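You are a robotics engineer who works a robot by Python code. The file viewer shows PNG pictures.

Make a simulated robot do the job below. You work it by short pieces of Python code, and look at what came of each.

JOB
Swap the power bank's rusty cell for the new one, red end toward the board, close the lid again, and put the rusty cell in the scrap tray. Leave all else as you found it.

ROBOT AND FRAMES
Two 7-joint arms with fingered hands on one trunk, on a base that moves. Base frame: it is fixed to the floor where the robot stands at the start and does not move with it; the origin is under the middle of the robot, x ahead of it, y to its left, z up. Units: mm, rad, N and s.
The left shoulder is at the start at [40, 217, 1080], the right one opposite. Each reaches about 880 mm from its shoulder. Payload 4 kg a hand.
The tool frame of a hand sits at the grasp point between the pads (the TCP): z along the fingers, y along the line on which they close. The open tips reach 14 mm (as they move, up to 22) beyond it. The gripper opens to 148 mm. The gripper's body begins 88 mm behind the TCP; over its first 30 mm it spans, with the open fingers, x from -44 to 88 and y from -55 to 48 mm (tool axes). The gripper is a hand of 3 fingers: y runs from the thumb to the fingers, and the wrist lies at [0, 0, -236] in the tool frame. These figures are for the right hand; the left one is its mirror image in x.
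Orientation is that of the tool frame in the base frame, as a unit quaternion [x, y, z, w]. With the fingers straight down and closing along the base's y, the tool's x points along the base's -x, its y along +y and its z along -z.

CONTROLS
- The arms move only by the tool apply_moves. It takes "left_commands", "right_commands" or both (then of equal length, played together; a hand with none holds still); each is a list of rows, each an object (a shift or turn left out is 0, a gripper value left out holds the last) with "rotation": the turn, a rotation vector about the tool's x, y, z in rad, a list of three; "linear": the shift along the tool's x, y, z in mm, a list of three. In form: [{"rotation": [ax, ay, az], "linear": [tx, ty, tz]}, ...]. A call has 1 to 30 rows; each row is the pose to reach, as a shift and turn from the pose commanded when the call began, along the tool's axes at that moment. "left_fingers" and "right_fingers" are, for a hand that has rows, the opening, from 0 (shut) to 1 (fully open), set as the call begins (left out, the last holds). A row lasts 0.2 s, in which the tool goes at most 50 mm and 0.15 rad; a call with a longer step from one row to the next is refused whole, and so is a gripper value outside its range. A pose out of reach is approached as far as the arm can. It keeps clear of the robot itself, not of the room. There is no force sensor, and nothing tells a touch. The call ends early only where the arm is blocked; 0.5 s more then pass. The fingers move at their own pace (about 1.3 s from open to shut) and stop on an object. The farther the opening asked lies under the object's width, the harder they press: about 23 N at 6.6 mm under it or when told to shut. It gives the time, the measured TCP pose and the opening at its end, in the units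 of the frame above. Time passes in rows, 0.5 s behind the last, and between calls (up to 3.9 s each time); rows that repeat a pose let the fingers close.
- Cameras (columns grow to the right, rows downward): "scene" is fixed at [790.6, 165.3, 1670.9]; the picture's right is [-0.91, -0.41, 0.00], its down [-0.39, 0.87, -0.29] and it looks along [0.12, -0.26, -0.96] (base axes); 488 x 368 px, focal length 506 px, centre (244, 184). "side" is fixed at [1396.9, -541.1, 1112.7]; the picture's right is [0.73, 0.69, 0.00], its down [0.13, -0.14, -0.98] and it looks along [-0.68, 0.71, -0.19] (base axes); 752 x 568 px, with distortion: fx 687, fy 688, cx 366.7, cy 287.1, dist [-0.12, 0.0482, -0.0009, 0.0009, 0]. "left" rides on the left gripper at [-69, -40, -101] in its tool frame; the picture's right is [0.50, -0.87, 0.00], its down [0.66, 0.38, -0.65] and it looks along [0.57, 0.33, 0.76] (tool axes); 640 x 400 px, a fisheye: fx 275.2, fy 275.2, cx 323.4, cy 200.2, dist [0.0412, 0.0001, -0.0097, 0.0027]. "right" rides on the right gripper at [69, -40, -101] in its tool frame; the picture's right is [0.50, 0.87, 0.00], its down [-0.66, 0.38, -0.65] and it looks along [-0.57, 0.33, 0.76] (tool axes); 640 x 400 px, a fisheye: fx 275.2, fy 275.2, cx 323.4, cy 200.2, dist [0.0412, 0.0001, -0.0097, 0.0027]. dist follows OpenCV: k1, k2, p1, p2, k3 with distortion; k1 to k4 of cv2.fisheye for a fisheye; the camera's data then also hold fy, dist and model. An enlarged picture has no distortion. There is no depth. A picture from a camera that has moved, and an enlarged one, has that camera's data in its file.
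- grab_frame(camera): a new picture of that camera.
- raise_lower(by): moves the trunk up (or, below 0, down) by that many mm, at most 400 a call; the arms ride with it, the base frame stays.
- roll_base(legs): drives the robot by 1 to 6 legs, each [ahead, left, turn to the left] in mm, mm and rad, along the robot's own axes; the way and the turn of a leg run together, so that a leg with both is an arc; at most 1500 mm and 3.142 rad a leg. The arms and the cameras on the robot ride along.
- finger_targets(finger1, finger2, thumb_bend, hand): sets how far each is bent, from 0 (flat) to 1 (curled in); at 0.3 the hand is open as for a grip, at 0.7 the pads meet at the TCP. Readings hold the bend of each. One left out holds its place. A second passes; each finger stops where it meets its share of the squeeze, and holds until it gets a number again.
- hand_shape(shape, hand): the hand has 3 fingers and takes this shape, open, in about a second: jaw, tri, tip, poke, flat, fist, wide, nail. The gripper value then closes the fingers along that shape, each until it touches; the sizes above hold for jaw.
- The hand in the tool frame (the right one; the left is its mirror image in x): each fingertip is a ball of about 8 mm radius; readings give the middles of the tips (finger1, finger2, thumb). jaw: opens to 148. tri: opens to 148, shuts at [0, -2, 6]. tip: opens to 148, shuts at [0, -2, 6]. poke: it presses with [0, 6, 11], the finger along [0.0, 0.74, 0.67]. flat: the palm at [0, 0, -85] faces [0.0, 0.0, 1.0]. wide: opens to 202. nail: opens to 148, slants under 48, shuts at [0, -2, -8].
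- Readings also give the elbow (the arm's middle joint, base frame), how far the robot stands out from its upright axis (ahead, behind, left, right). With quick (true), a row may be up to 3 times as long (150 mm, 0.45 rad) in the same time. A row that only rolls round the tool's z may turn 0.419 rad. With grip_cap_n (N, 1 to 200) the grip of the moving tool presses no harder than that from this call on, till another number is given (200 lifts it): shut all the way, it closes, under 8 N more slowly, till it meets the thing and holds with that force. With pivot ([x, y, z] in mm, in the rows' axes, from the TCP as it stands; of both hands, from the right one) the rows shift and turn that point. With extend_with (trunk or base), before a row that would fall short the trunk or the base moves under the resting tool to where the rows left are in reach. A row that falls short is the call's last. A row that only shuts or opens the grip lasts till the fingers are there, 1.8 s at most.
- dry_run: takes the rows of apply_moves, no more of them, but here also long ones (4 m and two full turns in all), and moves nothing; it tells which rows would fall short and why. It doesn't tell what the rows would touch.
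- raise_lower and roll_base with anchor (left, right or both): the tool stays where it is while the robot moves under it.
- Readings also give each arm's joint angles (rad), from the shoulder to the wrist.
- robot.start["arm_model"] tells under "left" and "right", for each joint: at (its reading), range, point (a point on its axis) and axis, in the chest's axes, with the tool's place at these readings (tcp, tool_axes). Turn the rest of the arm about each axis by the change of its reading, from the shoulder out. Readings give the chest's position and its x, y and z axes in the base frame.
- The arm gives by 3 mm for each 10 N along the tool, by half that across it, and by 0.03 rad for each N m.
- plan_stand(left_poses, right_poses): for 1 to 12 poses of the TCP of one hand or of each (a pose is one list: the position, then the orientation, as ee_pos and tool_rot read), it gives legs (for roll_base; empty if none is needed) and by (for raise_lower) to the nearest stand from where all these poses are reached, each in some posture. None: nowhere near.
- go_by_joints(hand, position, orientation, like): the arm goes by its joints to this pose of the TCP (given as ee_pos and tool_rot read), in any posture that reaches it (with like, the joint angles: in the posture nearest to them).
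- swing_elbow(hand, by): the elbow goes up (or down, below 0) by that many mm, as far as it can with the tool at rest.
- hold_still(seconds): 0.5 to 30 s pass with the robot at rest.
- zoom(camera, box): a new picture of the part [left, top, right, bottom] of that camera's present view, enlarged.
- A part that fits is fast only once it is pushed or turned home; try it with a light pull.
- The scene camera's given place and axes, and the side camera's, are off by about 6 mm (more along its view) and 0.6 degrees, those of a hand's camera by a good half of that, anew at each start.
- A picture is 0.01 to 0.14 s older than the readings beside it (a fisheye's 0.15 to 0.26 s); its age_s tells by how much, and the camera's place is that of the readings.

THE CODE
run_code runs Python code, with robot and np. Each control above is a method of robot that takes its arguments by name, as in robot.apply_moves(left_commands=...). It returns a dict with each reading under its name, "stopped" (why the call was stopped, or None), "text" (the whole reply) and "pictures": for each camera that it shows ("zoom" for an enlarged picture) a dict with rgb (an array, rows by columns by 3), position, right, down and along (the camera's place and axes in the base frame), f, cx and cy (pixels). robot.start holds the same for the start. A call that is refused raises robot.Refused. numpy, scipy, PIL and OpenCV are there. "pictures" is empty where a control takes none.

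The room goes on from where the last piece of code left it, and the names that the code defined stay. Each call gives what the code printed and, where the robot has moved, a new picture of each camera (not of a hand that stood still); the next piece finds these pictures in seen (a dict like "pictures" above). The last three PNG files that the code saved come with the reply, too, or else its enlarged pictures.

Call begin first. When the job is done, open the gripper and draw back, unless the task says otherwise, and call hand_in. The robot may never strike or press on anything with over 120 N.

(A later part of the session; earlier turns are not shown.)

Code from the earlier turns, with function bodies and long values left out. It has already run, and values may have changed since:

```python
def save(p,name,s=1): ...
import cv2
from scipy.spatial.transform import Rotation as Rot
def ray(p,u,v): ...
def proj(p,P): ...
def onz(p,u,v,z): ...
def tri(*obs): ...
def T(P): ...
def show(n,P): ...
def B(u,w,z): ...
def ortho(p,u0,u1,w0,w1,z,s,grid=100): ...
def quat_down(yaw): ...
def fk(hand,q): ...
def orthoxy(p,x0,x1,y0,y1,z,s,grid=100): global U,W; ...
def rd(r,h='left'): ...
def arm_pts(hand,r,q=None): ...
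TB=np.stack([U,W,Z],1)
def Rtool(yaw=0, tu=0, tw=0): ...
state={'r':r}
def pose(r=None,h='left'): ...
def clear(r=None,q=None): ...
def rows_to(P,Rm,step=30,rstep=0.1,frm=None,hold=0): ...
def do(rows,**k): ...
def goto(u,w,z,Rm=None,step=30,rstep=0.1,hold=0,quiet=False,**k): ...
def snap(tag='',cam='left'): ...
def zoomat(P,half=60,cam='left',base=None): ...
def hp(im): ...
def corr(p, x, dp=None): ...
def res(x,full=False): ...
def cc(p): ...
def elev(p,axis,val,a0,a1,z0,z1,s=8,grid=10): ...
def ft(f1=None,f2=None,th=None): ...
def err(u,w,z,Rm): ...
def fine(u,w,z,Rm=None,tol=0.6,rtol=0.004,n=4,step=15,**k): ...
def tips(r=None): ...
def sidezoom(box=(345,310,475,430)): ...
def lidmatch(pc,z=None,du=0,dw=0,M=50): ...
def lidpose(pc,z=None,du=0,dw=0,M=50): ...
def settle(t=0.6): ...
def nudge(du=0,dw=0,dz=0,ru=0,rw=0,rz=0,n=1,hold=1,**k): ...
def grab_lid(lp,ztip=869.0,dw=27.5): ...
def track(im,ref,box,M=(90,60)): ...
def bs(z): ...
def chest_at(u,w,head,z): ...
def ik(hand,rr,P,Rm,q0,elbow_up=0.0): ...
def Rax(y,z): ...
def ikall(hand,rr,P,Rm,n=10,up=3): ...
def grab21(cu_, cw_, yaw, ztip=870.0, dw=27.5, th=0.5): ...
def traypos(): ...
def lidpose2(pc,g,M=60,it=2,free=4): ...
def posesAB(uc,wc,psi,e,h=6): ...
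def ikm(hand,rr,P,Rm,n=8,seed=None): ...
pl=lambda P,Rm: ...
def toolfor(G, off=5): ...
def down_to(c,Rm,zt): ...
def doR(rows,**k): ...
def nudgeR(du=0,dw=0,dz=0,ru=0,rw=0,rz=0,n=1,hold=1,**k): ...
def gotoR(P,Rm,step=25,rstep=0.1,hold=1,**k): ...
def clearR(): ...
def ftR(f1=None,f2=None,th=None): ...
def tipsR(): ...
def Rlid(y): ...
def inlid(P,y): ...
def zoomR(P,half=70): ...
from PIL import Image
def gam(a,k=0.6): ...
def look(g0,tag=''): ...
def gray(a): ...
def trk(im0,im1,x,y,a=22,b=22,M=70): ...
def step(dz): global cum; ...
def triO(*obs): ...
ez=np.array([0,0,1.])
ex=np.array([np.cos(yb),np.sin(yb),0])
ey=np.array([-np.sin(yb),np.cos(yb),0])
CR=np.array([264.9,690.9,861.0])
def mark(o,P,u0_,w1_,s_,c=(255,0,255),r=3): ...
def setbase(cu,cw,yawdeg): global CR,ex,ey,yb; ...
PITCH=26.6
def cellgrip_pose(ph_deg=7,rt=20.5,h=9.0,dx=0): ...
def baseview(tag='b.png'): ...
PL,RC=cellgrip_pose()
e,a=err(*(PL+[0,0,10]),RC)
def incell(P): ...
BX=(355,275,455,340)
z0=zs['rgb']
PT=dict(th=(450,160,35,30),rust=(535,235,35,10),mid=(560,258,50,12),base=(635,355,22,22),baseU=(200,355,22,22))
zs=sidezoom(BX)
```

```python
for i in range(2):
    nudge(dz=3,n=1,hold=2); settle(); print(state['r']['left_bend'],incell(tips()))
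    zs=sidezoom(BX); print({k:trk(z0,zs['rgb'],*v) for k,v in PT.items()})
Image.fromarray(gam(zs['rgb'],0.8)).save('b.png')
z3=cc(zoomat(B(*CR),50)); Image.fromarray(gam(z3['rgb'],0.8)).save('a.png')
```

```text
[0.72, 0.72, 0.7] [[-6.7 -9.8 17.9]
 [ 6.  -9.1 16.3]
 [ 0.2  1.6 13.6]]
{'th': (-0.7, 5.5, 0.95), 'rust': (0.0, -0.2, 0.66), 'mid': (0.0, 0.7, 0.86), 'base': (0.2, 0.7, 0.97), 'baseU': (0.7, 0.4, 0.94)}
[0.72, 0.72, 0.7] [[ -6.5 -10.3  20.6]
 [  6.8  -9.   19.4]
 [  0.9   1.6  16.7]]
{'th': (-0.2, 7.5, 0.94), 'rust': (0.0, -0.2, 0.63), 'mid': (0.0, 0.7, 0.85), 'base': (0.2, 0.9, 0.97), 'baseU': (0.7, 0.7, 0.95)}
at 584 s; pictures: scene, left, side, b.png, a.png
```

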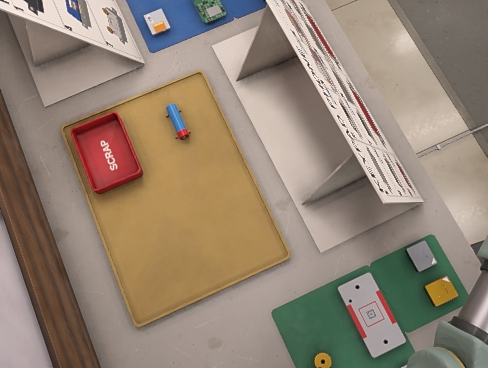

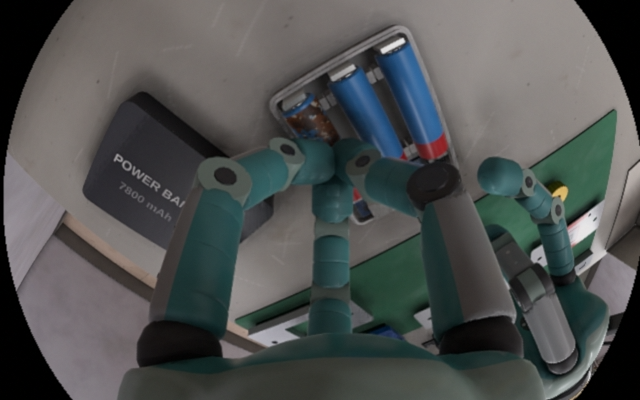

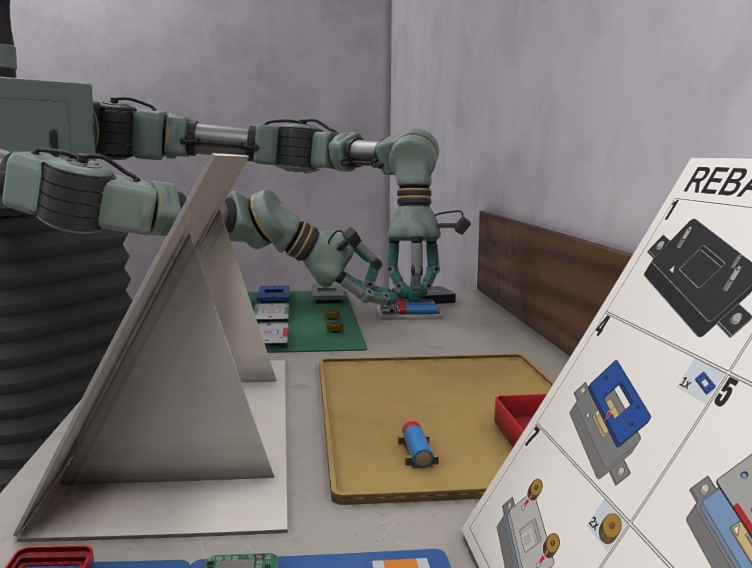

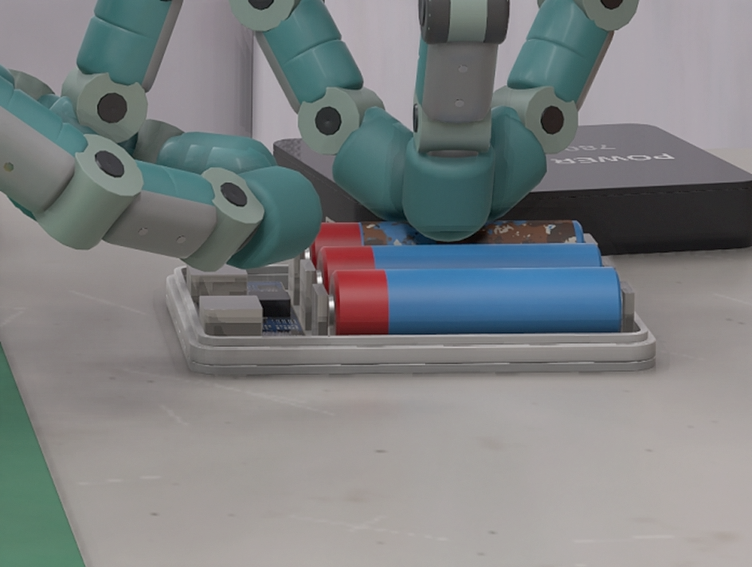

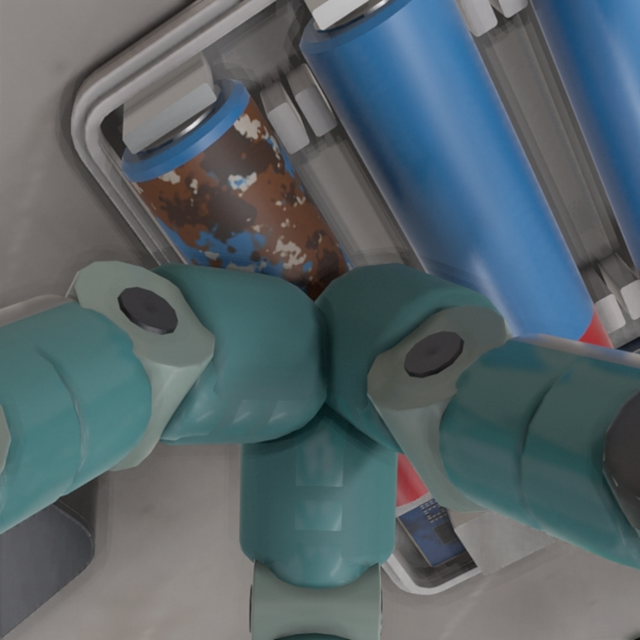

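```python
nudge(dz=35,n=3,hold=1)
r=robot.hand_shape(shape='nail',hand='left'); state['r']=r; print(r['left_fingertips'],r['left_bend'],r['left_grip_width'])
zero=[dict(linear=[0,0,0])]
ims=[]
for gv in (0.3,0.2,0.13):
    r=do(zero*3,left_fingers=gv); print(gv,r['left_fingertips'],r['left_bend'],r['left_grip_width'])
    zs=sidezoom((385,235,455,295)); ims.append(cv2.resize(gam(zs['rgb'],0.7),None,fx=0.6,fy=0.6))
Image.fromarray(np.hstack(ims)).save('b.png')
zl=robot.zoom(camera='left',box=[220,70,440,270])['pictures']['zoom']; Image.fromarray(gam(zl['rgb'],0.8)).save('a.png')
```

```text
[[-66.1, 37.7, 8.2], [65.6, 38.5, 8.1], [-0.2, -77.7, 8.5]] [0.33, 0.33, 0.32] 139.0
0.3 [[-25.7, 15.0, -8.6], [26.2, 15.5, -9.4], [0.0, -29.8, -7.5]] [0.62, 0.62, 0.5] 47.1
0.2 [[-19.0, 12.1, -8.1], [18.1, 11.1, -8.3], [-0.2, -23.1, -8.0]] [0.67, 0.67, 0.56] 29.4
0.13 [[-12.1, 7.8, -9.1], [12.6, 7.7, -9.1], [-0.2, -17.7, -8.8]] [0.72, 0.72, 0.58] 17.5
at 591 s; pictures: scene, left, side, b.png, a.png
```

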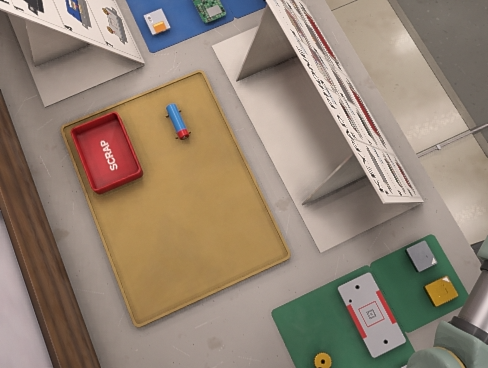

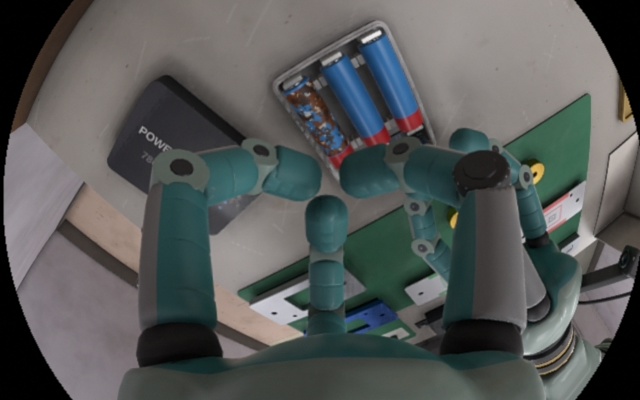

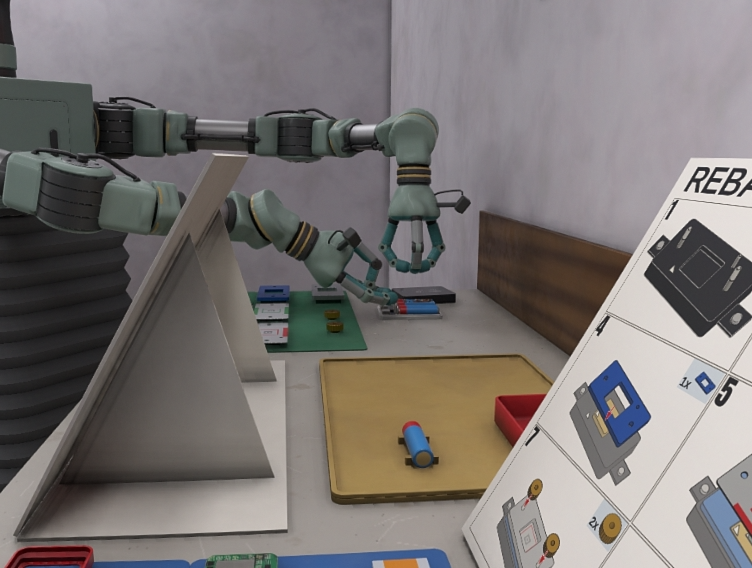

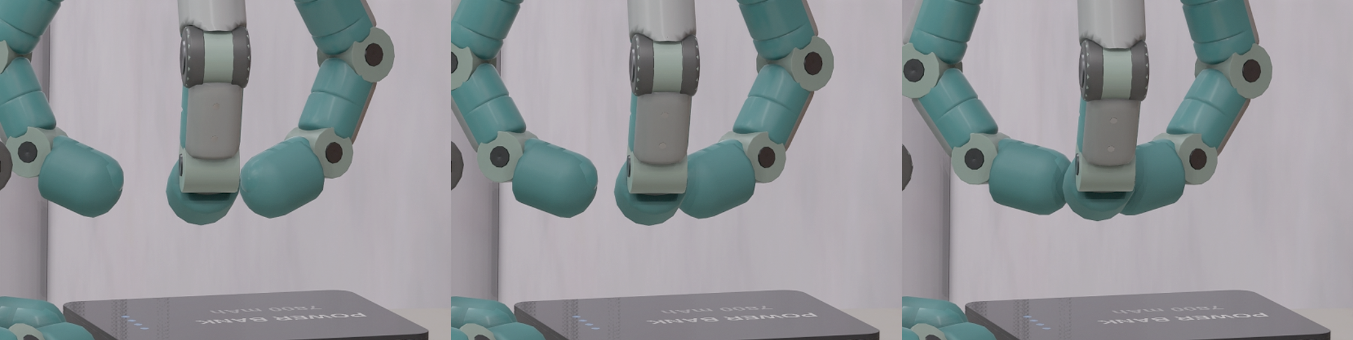

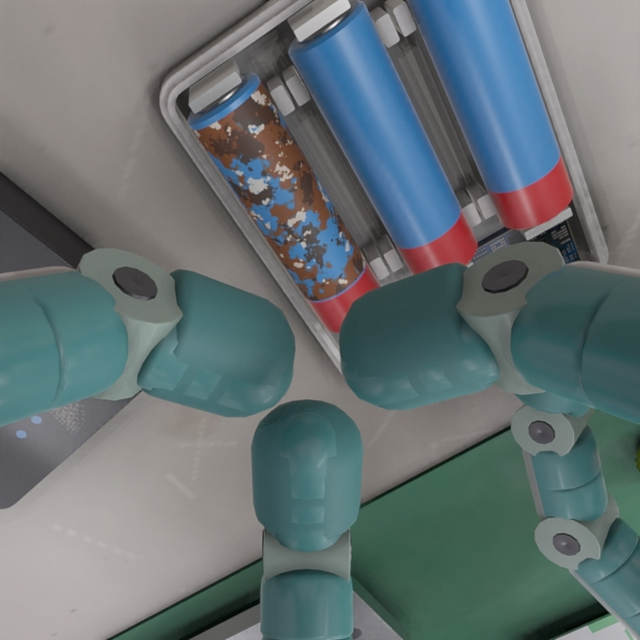

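```python
nudgeR(du=10,dw=-55,dz=25,n=4,hold=1)
r=robot.hand_shape(shape='jaw',hand='left'); state['r']=r
ft(0.455,0.455,0.635); settle(0.5); print(state['r']['left_fingertips'])
setbase(254.3,706.8,-92.6)
def endpose(ph_deg=2.5,off=22.0,h=8.5,dx=0):
    ph=np.radians(ph_deg); yL=-ey*np.cos(ph)-ez*np.sin(ph); zL=ey*np.sin(ph)-ez*np.cos(ph)
    return CR+ez*h+ex*dx-off*yL-6*zL, TB@np.stack([np.cross(yL,zL),yL,zL],1)
PL,RC=endpose()
goto(*(PL+[0,0,18]),RC,step=12,rstep=0.05,hold=2); settle()
def baseview(tag='b.png',half=68):
    z3=cc(zoomat(B(*(CR+ey*20-ex*6+[0,0,3])),half))
    u0_=CR[0]-25; w1_=CR[1]+55
    o=gam(ortho(z3,u0_,u0_+105,w1_-115,w1_,863.0,7,10),0.8)
    mark(o,[CR+ey*PITCH*k+ex*35.4*sg for k in range(3) for sg in (1,-1)],u0_,w1_,7)
    mark(o,tips(),u0_,w1_,7,(0,255,0),56)
    Image.fromarray(o).save(tag); return z3
z3=baseview('a.png'); print(incell(tips()))
```

```text
[0.42, 0.42, 0.63] [[-51.4, 29.9, 6.8], [51.3, 29.6, 7.1], [0.0, -23.2, 6.2]] 59.4 None
[[-47.2, 27.8, 5.9], [46.9, 26.4, 6.3], [0.3, -20.8, 6.0]]
t 596.7 stopped None | robot [109.1, -118.2, 0.158] uw [159.92 -17.35] trunk [-335.0, 170.0]
left tcp uwz [274.66 707.25 894.3 ] y [-0.998, 0.045, -0.046] z [0.047, -0.0, -0.999] grip 52.7 elbow [  55.82  515.28 1135.3 ] q [1.484, 0.675, -1.513, 0.887, -2.154, 1.801, -1.274]
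clear [489, 380, 380]
[[-48.6  -6.9  26.4]
 [ 45.5  -5.5  25.9]
 [ -1.1  41.7  28.5]]
at 597 s; pictures: scene, right, left, side, a.png
```

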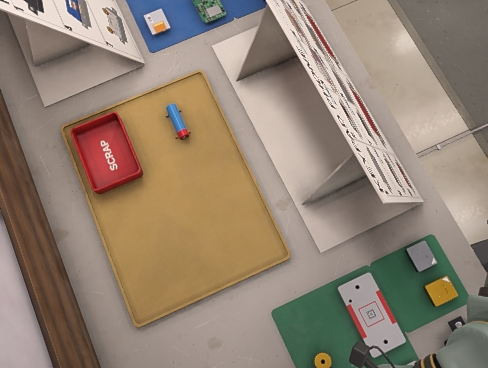

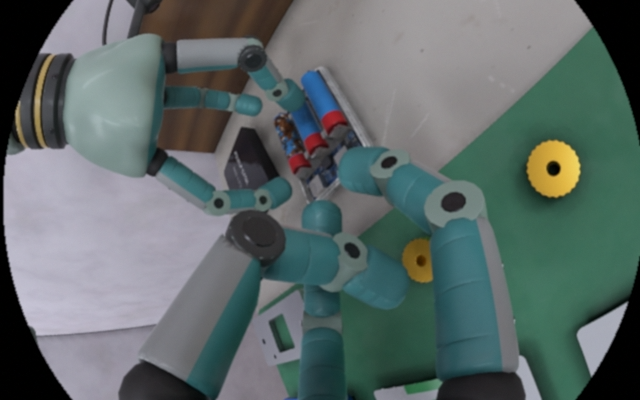

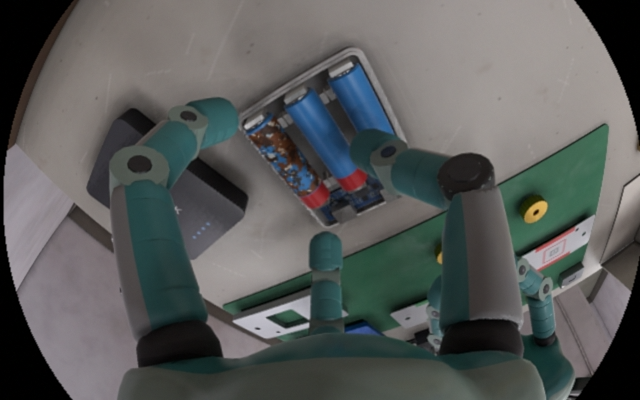

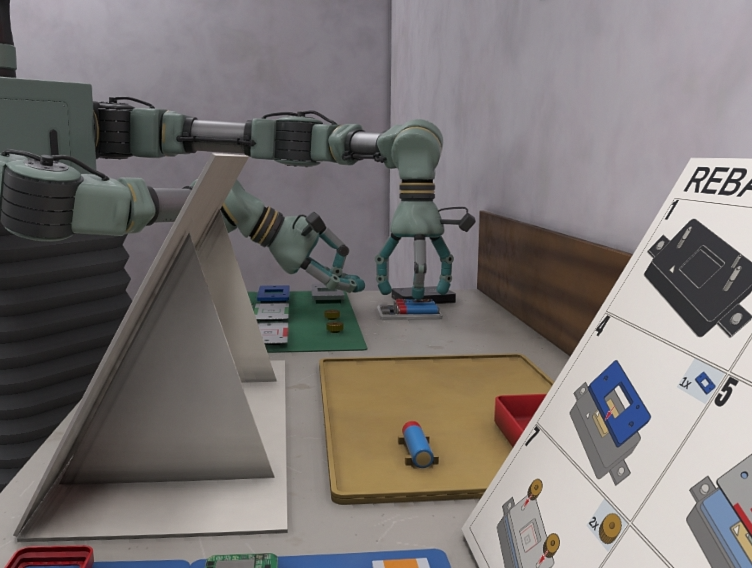

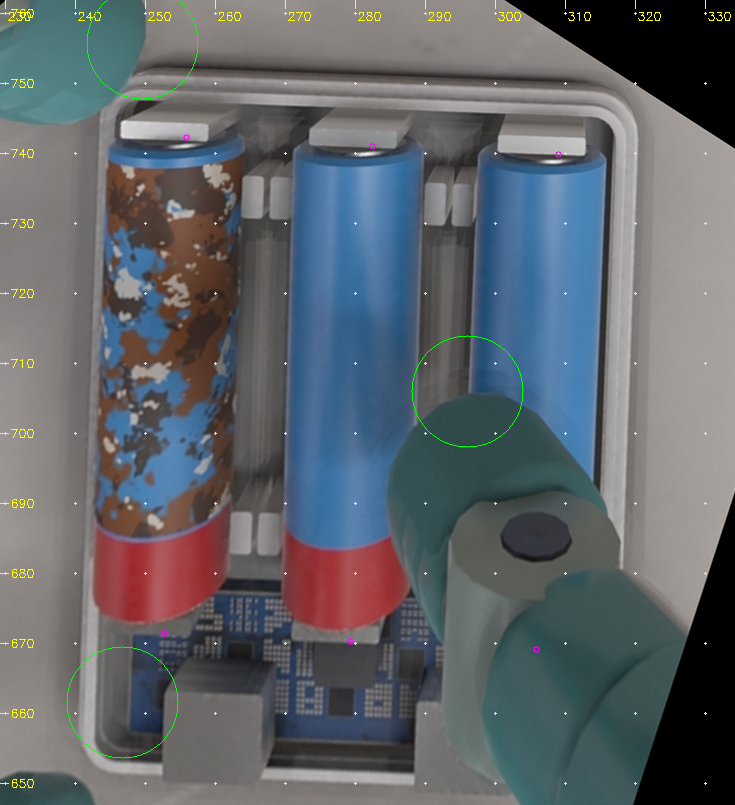

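```python
setbase(251.8,707.8,-92.1); PITCH=26.8
ft(0.455,0.455,0.652); settle(0.5); print(state['r']['left_fingertips'])
nudge(du=-1.2,dw=-0.5,dz=-9,rz=0.008,n=2,hold=2); settle(); print(incell(tips()))
z3=baseview('a.png')
BX=(358,275,458,340)
zs=sidezoom(BX); Image.fromarray(gam(zs['rgb'],0.8)).save('b.png')
```

```text
[0.45, 0.45, 0.65] [[-47.2, 27.8, 5.9], [46.9, 26.4, 6.3], [0.3, -17.1, 6.1]] 50.1 None
[[-47.2, 27.8, 5.9], [46.9, 26.4, 6.3], [0.3, -17.1, 6.1]]
[[-46.7  -3.2  17.6]
 [ 47.3  -1.5  17.1]
 [  0.7  41.8  19.2]]
at 600 s; pictures: scene, left, side, a.png, b.png
```

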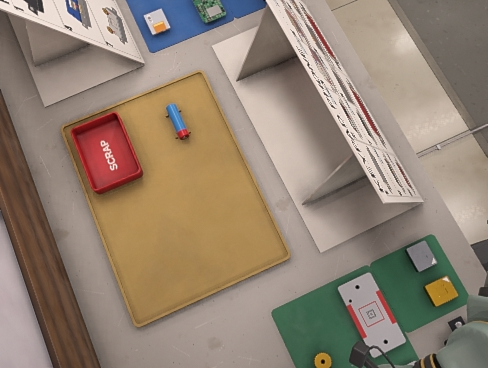

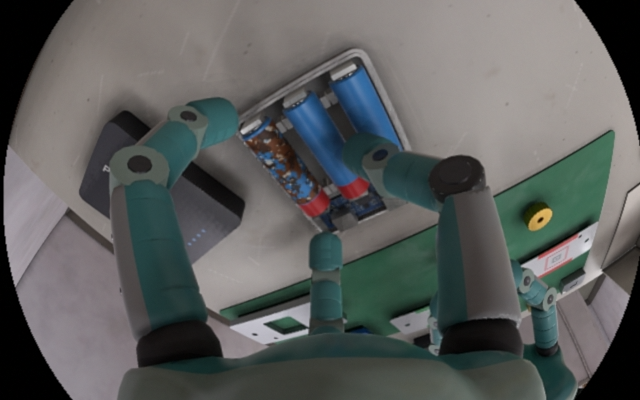

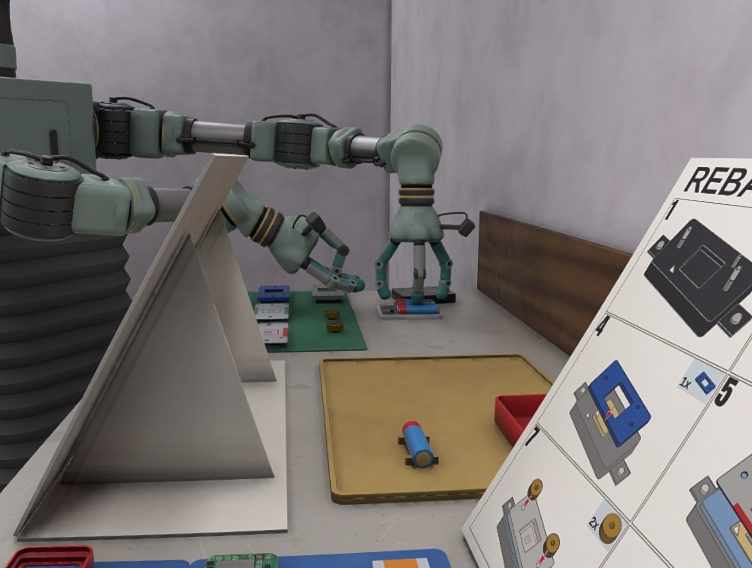

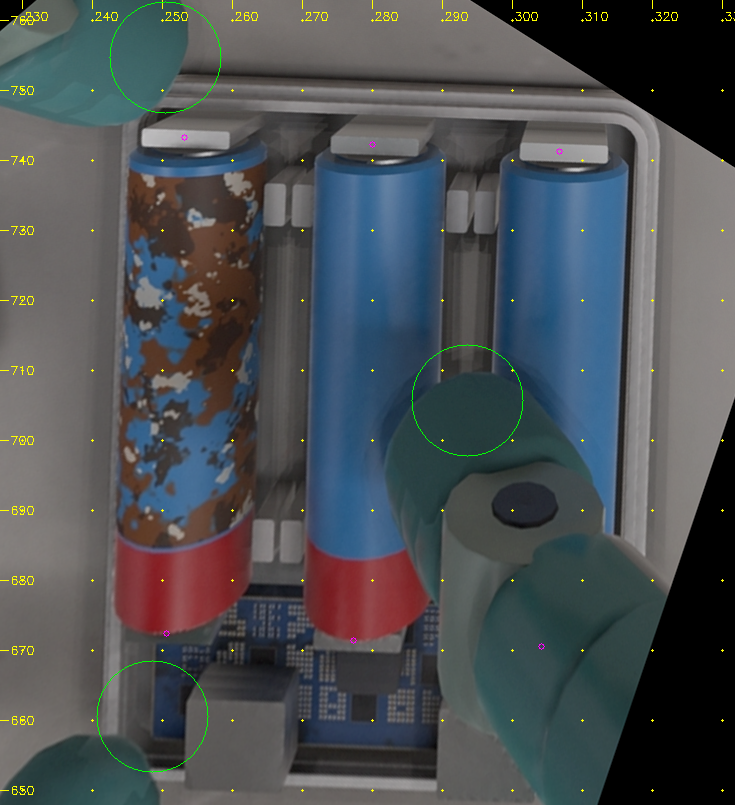

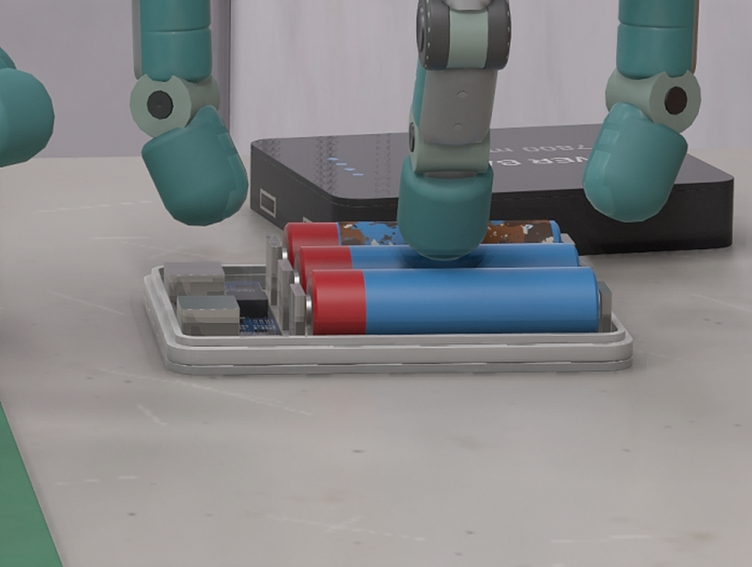

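```python
def rot_about(Pp,axis,ang_,d=(0,0,0),n=1,hold=2):
    # turn about a table-frame axis through table-frame point Pp, plus shift d
    P,Rm=pose(); Pt=T(P); rows=[]
    for i in range(n):
        k=(i+1)/n; Rr=Rot.from_rotvec(np.array(axis,float)*ang_*k).as_matrix()
        dd=Rr@(Pt-Pp)+Pp-Pt+np.array(d,float)*k
        rows.append(dict(linear=(Rm.T@TB@dd).tolist(),rotation=(Rm.T@TB@(np.array(axis,float)*ang_*k)).tolist()))
    return do(rows+[rows[-1]]*hold)
# lifting the -ey side = rotation about -ex
rot_about(tips()[2],-ex,0.055,d=(-0.8,-0.3,-6)); settle(); print(incell(tips()))
ft(0.485,0.485); settle(0.5); print(incell(tips()))
nudge(dz=-3,n=1,hold=2); settle(); print(incell(tips()))
zs=sidezoom(BX); z0=zs['rgb']; Image.fromarray(gam(zs['rgb'],0.8)).save('b.png')
z3=cc(zoomat(B(*(CR+ey*5)),60)); Image.fromarray(gam(z3['rgb'],0.8)).save('a.png')
```

```text
[[-46.   -5.1  13.8]
 [ 48.1  -3.9  13.2]
 [  1.6  39.7  13. ]]
[0.48, 0.48, 0.65] [[-43.0, 24.4, 6.7], [41.6, 24.9, 5.3], [0.3, -17.1, 6.1]] 44.4 None
[[-41.8  -1.8  13. ]
 [ 42.8  -2.5  14.3]
 [  1.6  39.6  13.1]]
[[-42.4  -1.8   9.4]
 [ 42.2  -2.5  10.7]
 [  1.   39.6   9.5]]
at 605 s; pictures: scene, left, side, b.png, a.png
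```

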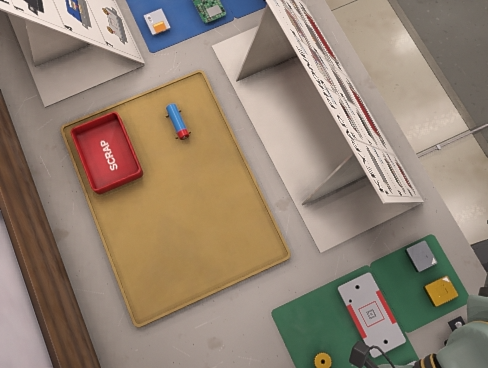

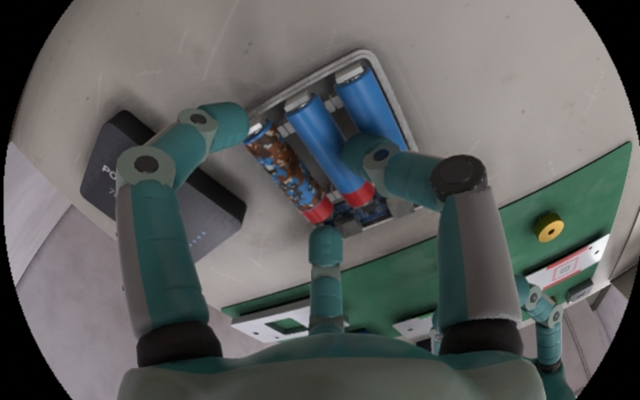

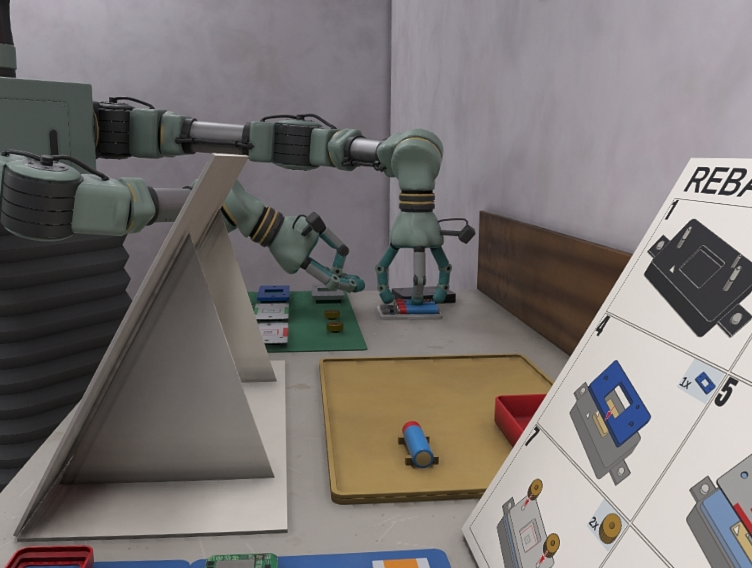

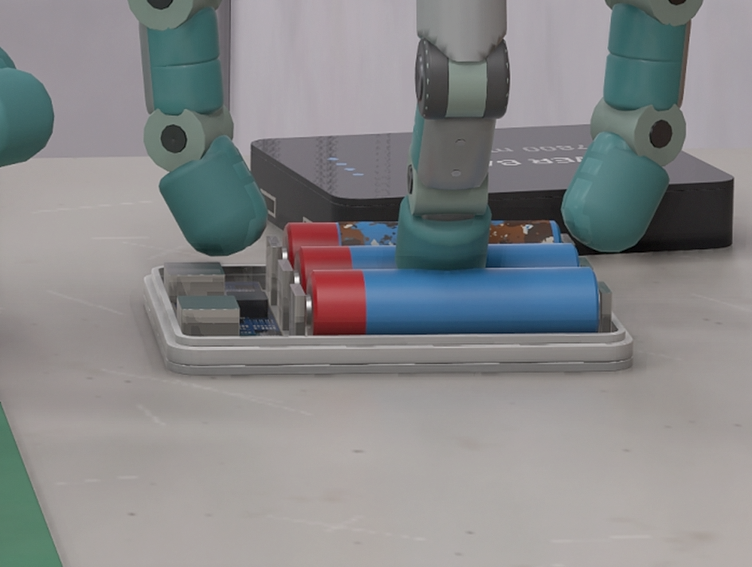

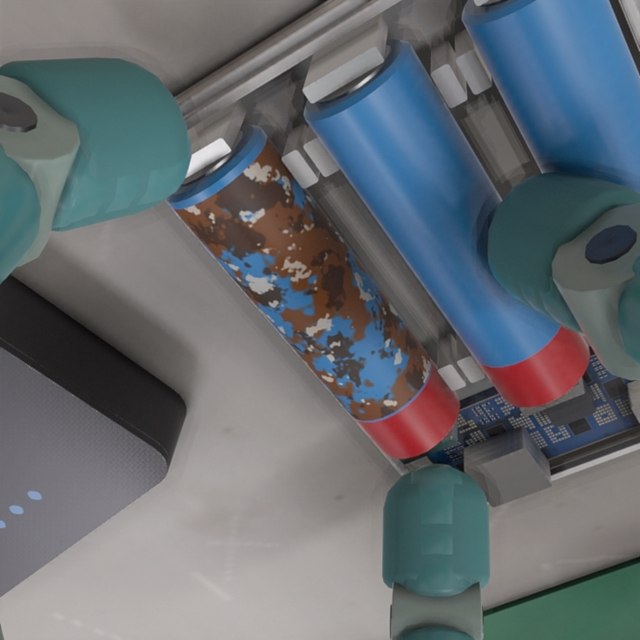

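```python
nudge(dw=1.5,dz=-1.0,n=1,hold=1)
ft(0.6,0.6); settle(1.0); print(state['r']['left_bend'],incell(tips()))
PT=dict(th=(455,150,35,30),f1=(660,131,16,16),f2=(172,139,16,16),rustR=(310,232,24,10),rustF=(548,230,14,10),mid=(560,255,30,12),base=(615,355,22,22),baseU=(180,355,22,22),baseFar=(155,275,14,14))
ims=[]
def sv():
    zs=sidezoom(BX); print({k:trk(z0,zs['rgb'],*v)[:2] for k,v in PT.items()}); ims.append(gam(zs['rgb'],0.8)[100:400,100:720]); return zs
sv()
TH=tips()[2]
for i in range(2):
    rot_about(TH,-ex,0.06,d=(0,0,-1.0)); print(state['r']['left_bend'],incell(tips())); sv()
Image.fromarray(np.vstack(ims)).save('b.png')
z3=cc(zoomat(B(*(CR+ey*5)),60)); Image.fromarray(gam(z3['rgb'],0.8)).save('a.png')
```

```text
[0.51, 0.51, 0.65] [[-37.7, 20.1, 7.8], [37.8, 19.6, 8.2], [0.5, -14.9, 3.9]] 36.0 None
[0.51, 0.51, 0.65] [[-39.2   1.   10. ]
 [ 36.3   1.5   9.3]
 [ -1.   36.   13.3]]
{'th': (1.1, 1.3), 'f1': (-2.2, -1.1), 'f2': (5.3, -1.1), 'rustR': (3.1, -5.1), 'rustF': (0.4, -0.9), 'mid': (0.4, -0.2), 'base': (0.7, 0.0), 'baseU': (0.2, 0.0), 'baseFar': (0.4, 0.0)}
[0.51, 0.51, 0.65] [[-37.5   1.5  11.4]
 [ 38.    2.   10.4]
 [  0.6  36.3  13.1]]
{'th': (0.9, -2.6), 'f1': (-2.2, -0.7), 'f2': (5.5, -1.1), 'rustR': (3.1, -5.1), 'rustF': (-10.6, -1.5), 'mid': (0.2, -0.2), 'base': (0.4, 0.0), 'baseU': (0.2, 0.0), 'baseFar': (0.2, 0.0)}
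[0.53, 0.53, 0.66] [[-34.8   2.2  16.5]
 [ 35.1   2.2  15.2]
 [ -0.3  39.3  10.5]]
{'th': (1.3, -2.6), 'f1': (-4.0, 2.0), 'f2': (8.1, 2.0), 'rustR': (3.1, -5.3), 'rustF': (-10.8, -1.5), 'mid': (0.4, -0.2), 'base': (0.2, -0.2), 'baseU': (0.4, -0.2), 'baseFar': (0.4, -0.2)}
at 610 s; pictures: scene, left, side, b.png, a.png
```

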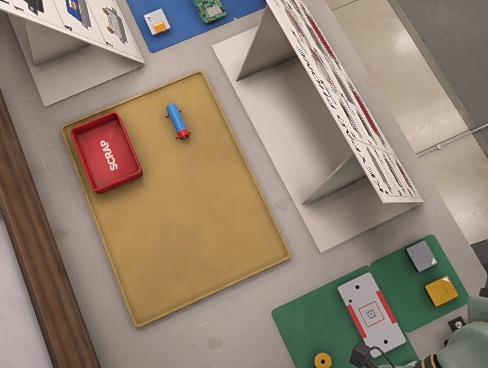

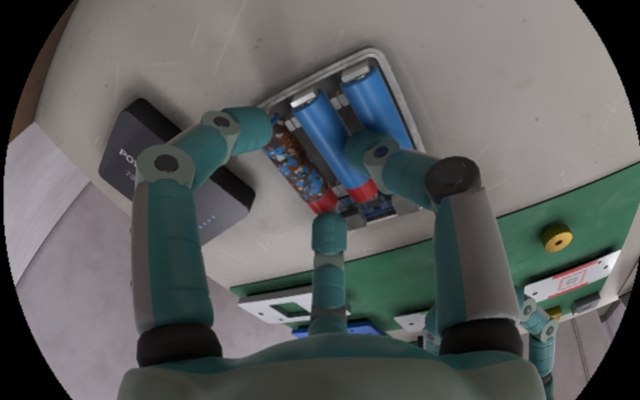

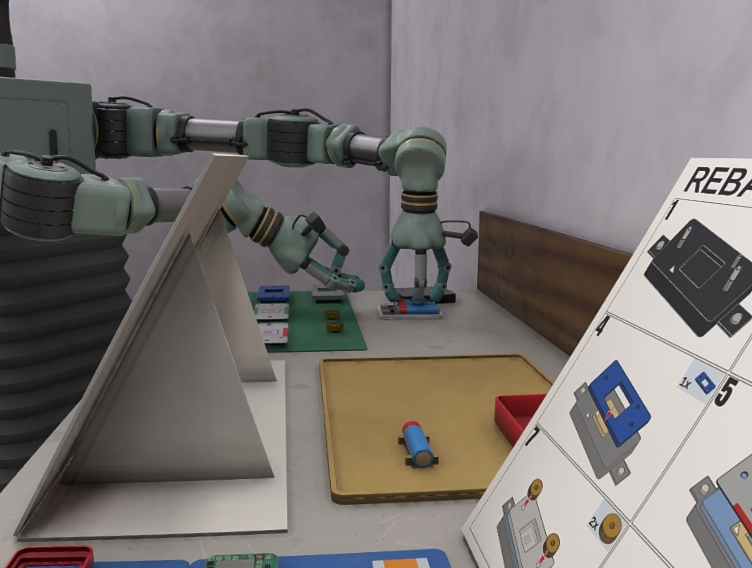

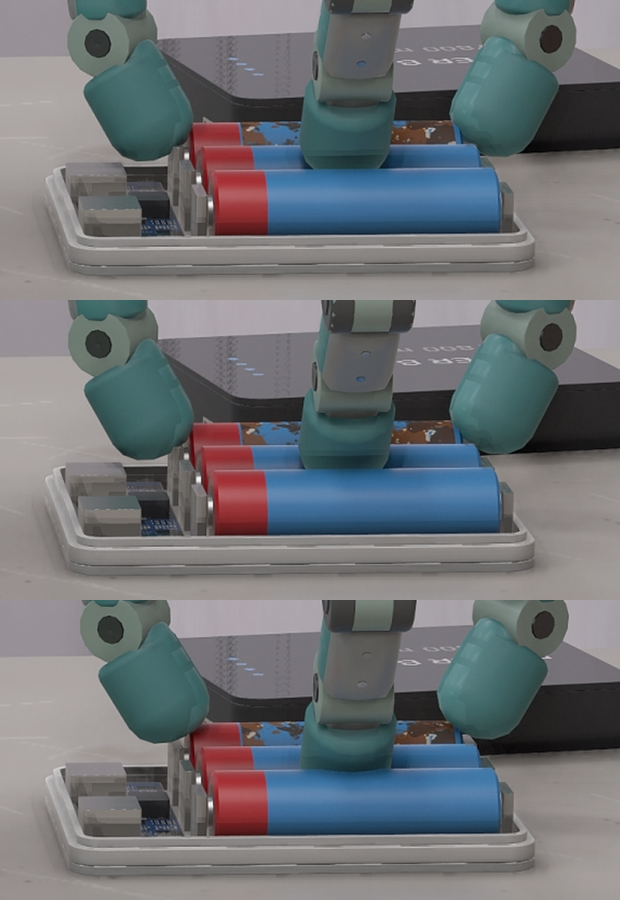

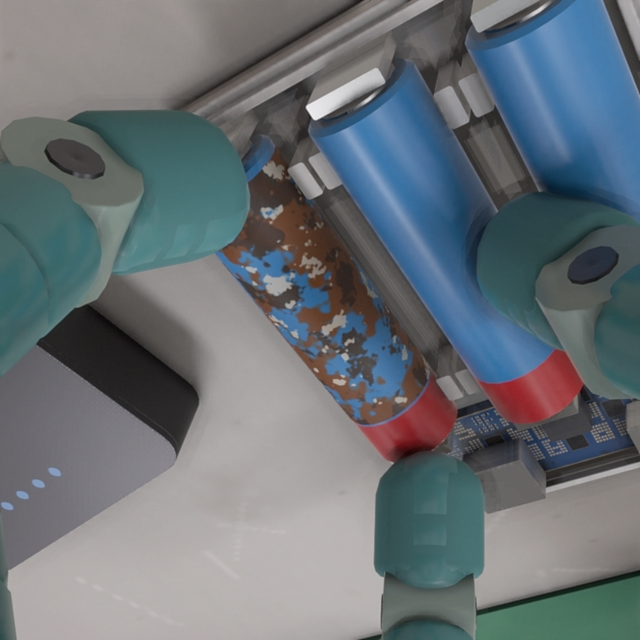

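```python
ft(0.45,0.45); nudge(dz=25,n=3,hold=1)
PL,RC=endpose(0)
goto(*(PL+[0,0,30]),RC,step=12,rstep=0.06,hold=2); settle()
z3=baseview('a.png')
print(robot.start['text'][:1500])
```

```text
[0.45, 0.45, 0.64] [[-47.4, 25.3, 7.6], [47.9, 24.8, 7.3], [0.1, -20.9, 7.0]] 52.3 None
t 614.0 stopped None | robot [109.1, -118.2, 0.158] uw [159.92 -17.35] trunk [-335.0, 170.0]
left tcp uwz [274.35 707.91 905.2 ] y [-0.999, 0.037, 0.007] z [-0.007, 0.003, -1.0] grip 47.4 elbow [  65.66  515.11 1149.9 ] q [1.525, 0.649, -1.569, 0.862, -2.168, 1.852, -1.285]
clear [479, 371, 371]
time_s: 0.0
left_ee_pos: [529.6, 281.4, 986.5]
left_tool_rot: [0.0, 1.0, 0.002, 0.003]
left_grip_width: 147.7
left_shape: jaw
left_bend: [0.3, 0.3, 0.3]
left_fingertips: [[-70.8, 41.3, 6.1], [71.3, 40.2, 5.5], [-0.3, -81.7, 5.8]]
left_joint angles: [1.962, 0.773, -1.667, 1.639, -2.058, 2.143, -1.442]
left_elbow: [300.9, 450.4, 1185.6]
right_ee_pos: [411.4, -188.9, 1062.8]
right_tool_rot: [0.002, 1.0, -0.004, 0.003]
right_grip_width: 148.1
right_shape: jaw
right_bend: [0.3, 0.3, 0.3]
right_fingertips: [[70.5, 41.8, 5.8], [-70.3, 40.8, 5.8], [0.1, -82.4, 6.2]]
right_joint angles: [1.965, 0.78, -1.319, 1.997, -2.035, 2.438, 1.969]
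right_elbow: [294.2, -453.7, 1194.9]
trunk travel left (down, up): [-250.0, 256.0]
robot x, y, heading: [-0.5, 1.8, -0.001]
stands out: [623.0, 275.0, 540.0, 502.0]
chest position: [22.7, 18.4, 1082.2]
chest axes: [[0.9997, -0.0004, -0.023], [0.0, 0.9999, -0.0172], [0.023, 0.0172, 0.9996]]
at 615 s; pictures: scene, left, side, a.png
```

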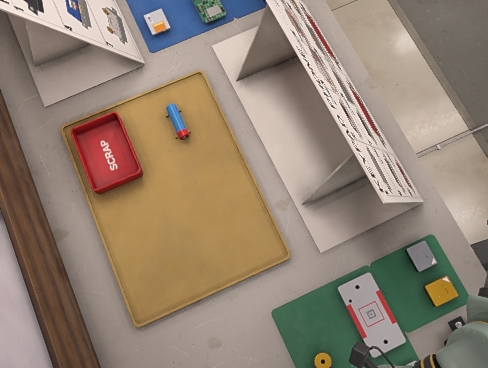

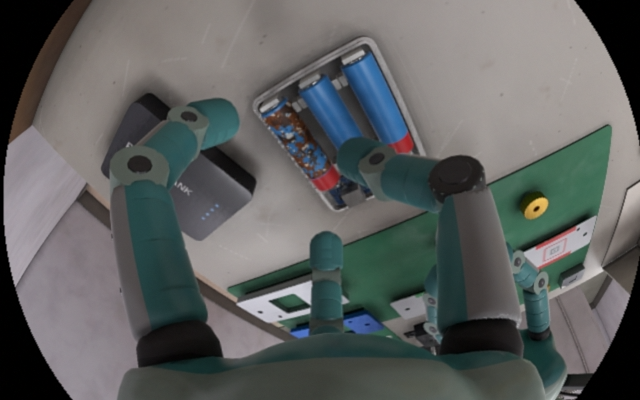

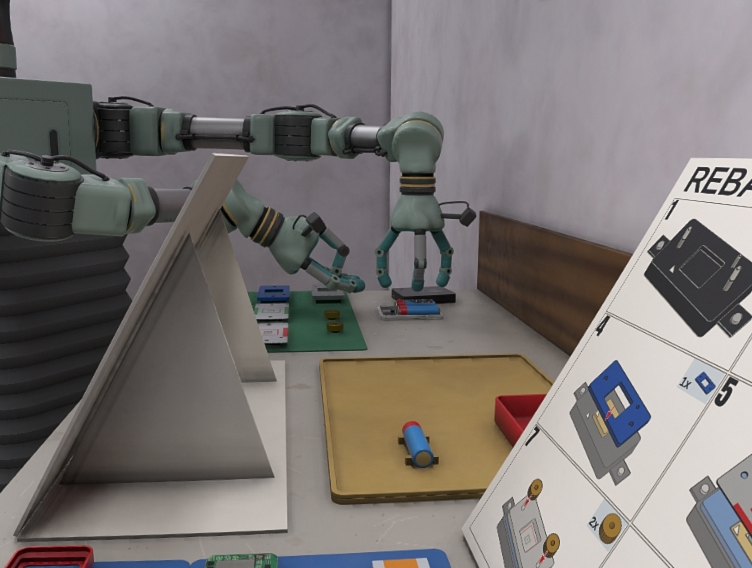

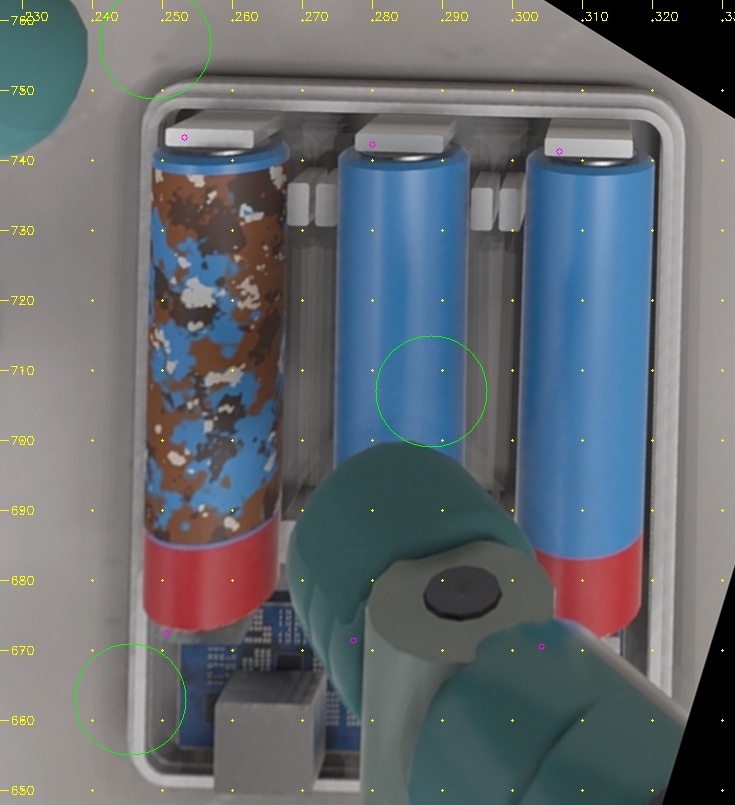

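```python
setbase(255.7,708,-91.7)
def trk2(im0,im1,x,y,a=22,b=22,M=70,sc=0.22):
    g0,g1=gray(im0),gray(im1); t=g0[y-b:y+b+1,x-a:x+a+1]
    x0,y0=max(0,x-a-M),max(0,y-b-M)
    m=cv2.matchTemplate(g1[y0:y+b+M+1,x0:x+a+M+1],t,cv2.TM_CCOEFF_NORMED); _,mx,_,(X,Y)=cv2.minMaxLoc(m)
    dx=dy=0
    if 0<X<m.shape[1]-1 and 0<Y<m.shape[0]-1:
        dx=0.5*(m[Y,X-1]-m[Y,X+1])/(m[Y,X-1]-2*m[Y,X]+m[Y,X+1]); dy=0.5*(m[Y-1,X]-m[Y+1,X])/(m[Y-1,X]-2*m[Y,X]+m[Y+1,X])
    return round(float((X+dx+x0+a-x)*sc),2),round(float(-(Y+dy+y0+b-y)*sc),2),round(float(mx),2)
ft(0.6,0.6,0.6)
goto(190,645,905,Rtool(np.radians(90)),step=20,hold=1,quiet=True)
goto(190,645,868,Rtool(np.radians(90)),step=10,hold=2); settle(); print(tips())
BXf=(325,215,425,315)
zs=sidezoom(BXf); Image.fromarray(gam(zs['rgb'],0.8)).save('b.png'); print(zs['rgb'].shape,zs['f'])
```

```text
[0.6, 0.59, 0.6] [[-23.5, 13.6, 6.7], [24.1, 14.3, 6.1], [0.2, -25.8, 6.0]] 31.0 None
t 618.9 stopped None | robot [109.1, -118.2, 0.158] uw [159.92 -17.35] trunk [-340.0, 166.0]
left tcp uwz [187.81 643.43 868.2 ] y [-1.0, 0.002, 0.002] z [-0.002, -0.01, -1.0] grip 31.0 elbow [ -60.15  506.6  1122.2 ] q [1.372, 0.984, -1.473, 1.433, -2.22, 1.796, -0.986]
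clear [576, 408, 408]
[[174.65 666.7  862.3 ]
 [173.44 619.3  862.47]
 [213.6  643.11 862.24]]
(567, 752, 3) 3894.9
at 619 s; pictures: scene, left, side, b.png
```

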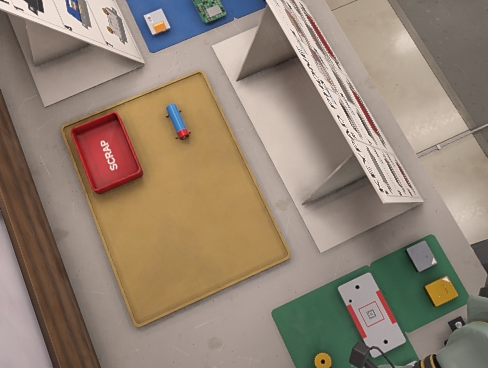

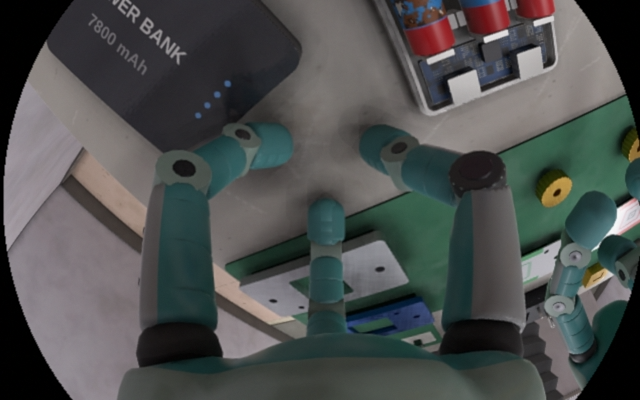

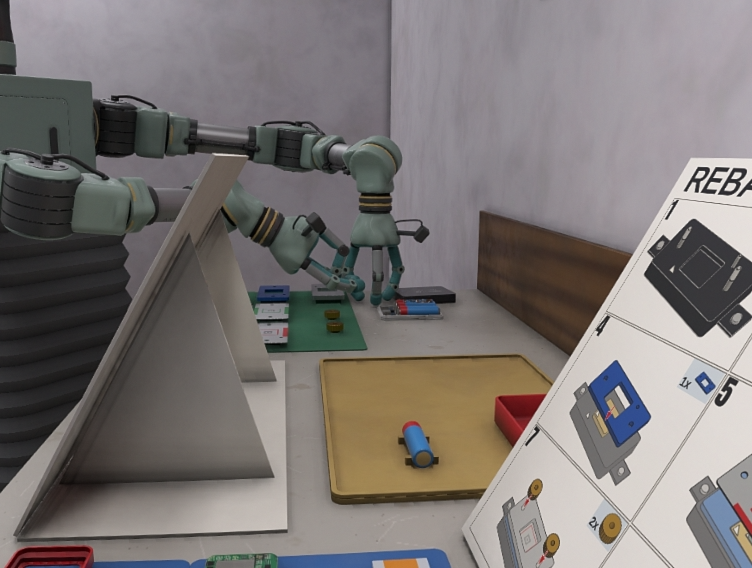

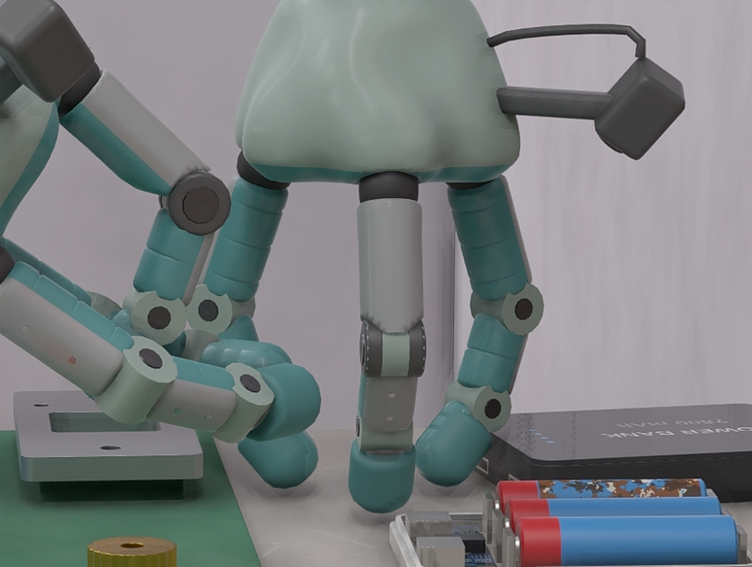

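```python
z0=zs['rgb']; PF=dict(palm=(390,180,40,22),cam=(640,105,45,50),j=(492,408,16,16),tip=(381,490,34,24))
cw=cz=0
def fs(dw=0,dz=0):
    global cw,cz
    nudge(dw=dw,dz=dz,n=1,hold=2); cw+=dw; cz+=dz
    im=sidezoom(BXf)['rgb']; print((cw,cz),{k:trk2(z0,im,*v,sc=0.322,M=45)[:2] for k,v in PF.items()})
for d in (3,3,-3,-3): fs(dw=d)
for d in (-3,-2,-2,-2,-2): fs(dz=d)
for d in (2,2,2,2,-2,-2,-2,-2,-2): fs(dw=d)
fs(dz=9)
```

```text
(3, 0) {'palm': (3.61, -0.56), 'cam': (3.62, -0.57), 'j': (3.36, -0.53), 'tip': (3.49, -0.44)}
(6, 0) {'palm': (6.15, -0.87), 'cam': (6.15, -0.83), 'j': (5.6, -0.82), 'tip': (6.01, -0.51)}
(3, 0) {'palm': (3.16, -0.35), 'cam': (3.15, -0.29), 'j': (2.7, -0.46), 'tip': (3.1, -0.32)}
(0, 0) {'palm': (-0.04, -0.89), 'cam': (-0.03, -0.82), 'j': (-0.46, -0.97), 'tip': (0.02, -0.85)}
(0, -3) {'palm': (0.38, -3.44), 'cam': (0.38, -3.41), 'j': (-0.18, -3.38), 'tip': (0.06, -2.87)}
(0, -5) {'palm': (-0.53, -3.22), 'cam': (-0.63, -3.07), 'j': (-0.65, -3.25), 'tip': (-0.4, -3.03)}
(0, -7) {'palm': (0.04, -3.66), 'cam': (-0.06, -3.35), 'j': (-0.3, -3.55), 'tip': (0.12, -3.13)}
(0, -9) {'palm': (-1.25, -2.54), 'cam': (-1.22, -2.64), 'j': (-1.25, -2.9), 'tip': (-1.61, -2.71)}
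(0, -11) {'palm': (-1.02, -3.05), 'cam': (-1.19, -2.86), 'j': (-0.99, -3.13), 'tip': (-0.98, -3.25)}
(2, -11) {'palm': (2.0, -3.51), 'cam': (1.86, -3.05), 'j': (1.71, -3.89), 'tip': (1.4, -2.75)}
(4, -11) {'palm': (3.41, -3.75), 'cam': (3.37, -3.2), 'j': (5.34, -3.05), 'tip': (2.03, -2.58)}
(6, -11) {'palm': (5.79, -3.0), 'cam': (5.87, -2.9), 'j': (5.17, -3.45), 'tip': (3.57, -2.32)}
(8, -11) {'palm': (8.12, -4.1), 'cam': (7.97, -3.8), 'j': (6.54, -4.02), 'tip': (7.68, -2.58)}
(6, -11) {'palm': (7.45, -4.02), 'cam': (7.2, -3.49), 'j': (8.64, -3.54), 'tip': (8.09, -0.44)}
(4, -11) {'palm': (5.99, -3.98), 'cam': (5.73, -3.33), 'j': (8.3, -3.28), 'tip': (6.76, -0.41)}
(2, -11) {'palm': (3.67, -3.86), 'cam': (3.36, -3.06), 'j': (7.72, -2.88), 'tip': (3.18, -2.44)}
(0, -11) {'palm': (0.57, -3.73), 'cam': (0.44, -3.0), 'j': (-6.96, -4.43), 'tip': (0.05, -3.02)}
(-2, -11) {'palm': (-0.66, -4.14), 'cam': (-0.88, -3.26), 'j': (-4.63, -4.49), 'tip': (-0.47, -3.39)}
(-2, -2) {'palm': (-1.91, -3.4), 'cam': (-1.88, -3.31), 'j': (-1.41, -2.83), 'tip': (-1.93, -3.28)}
at 639 s; pictures: scene, left, side, 921_zoom.png, 923_zoom.png, 925_zoom.png
```

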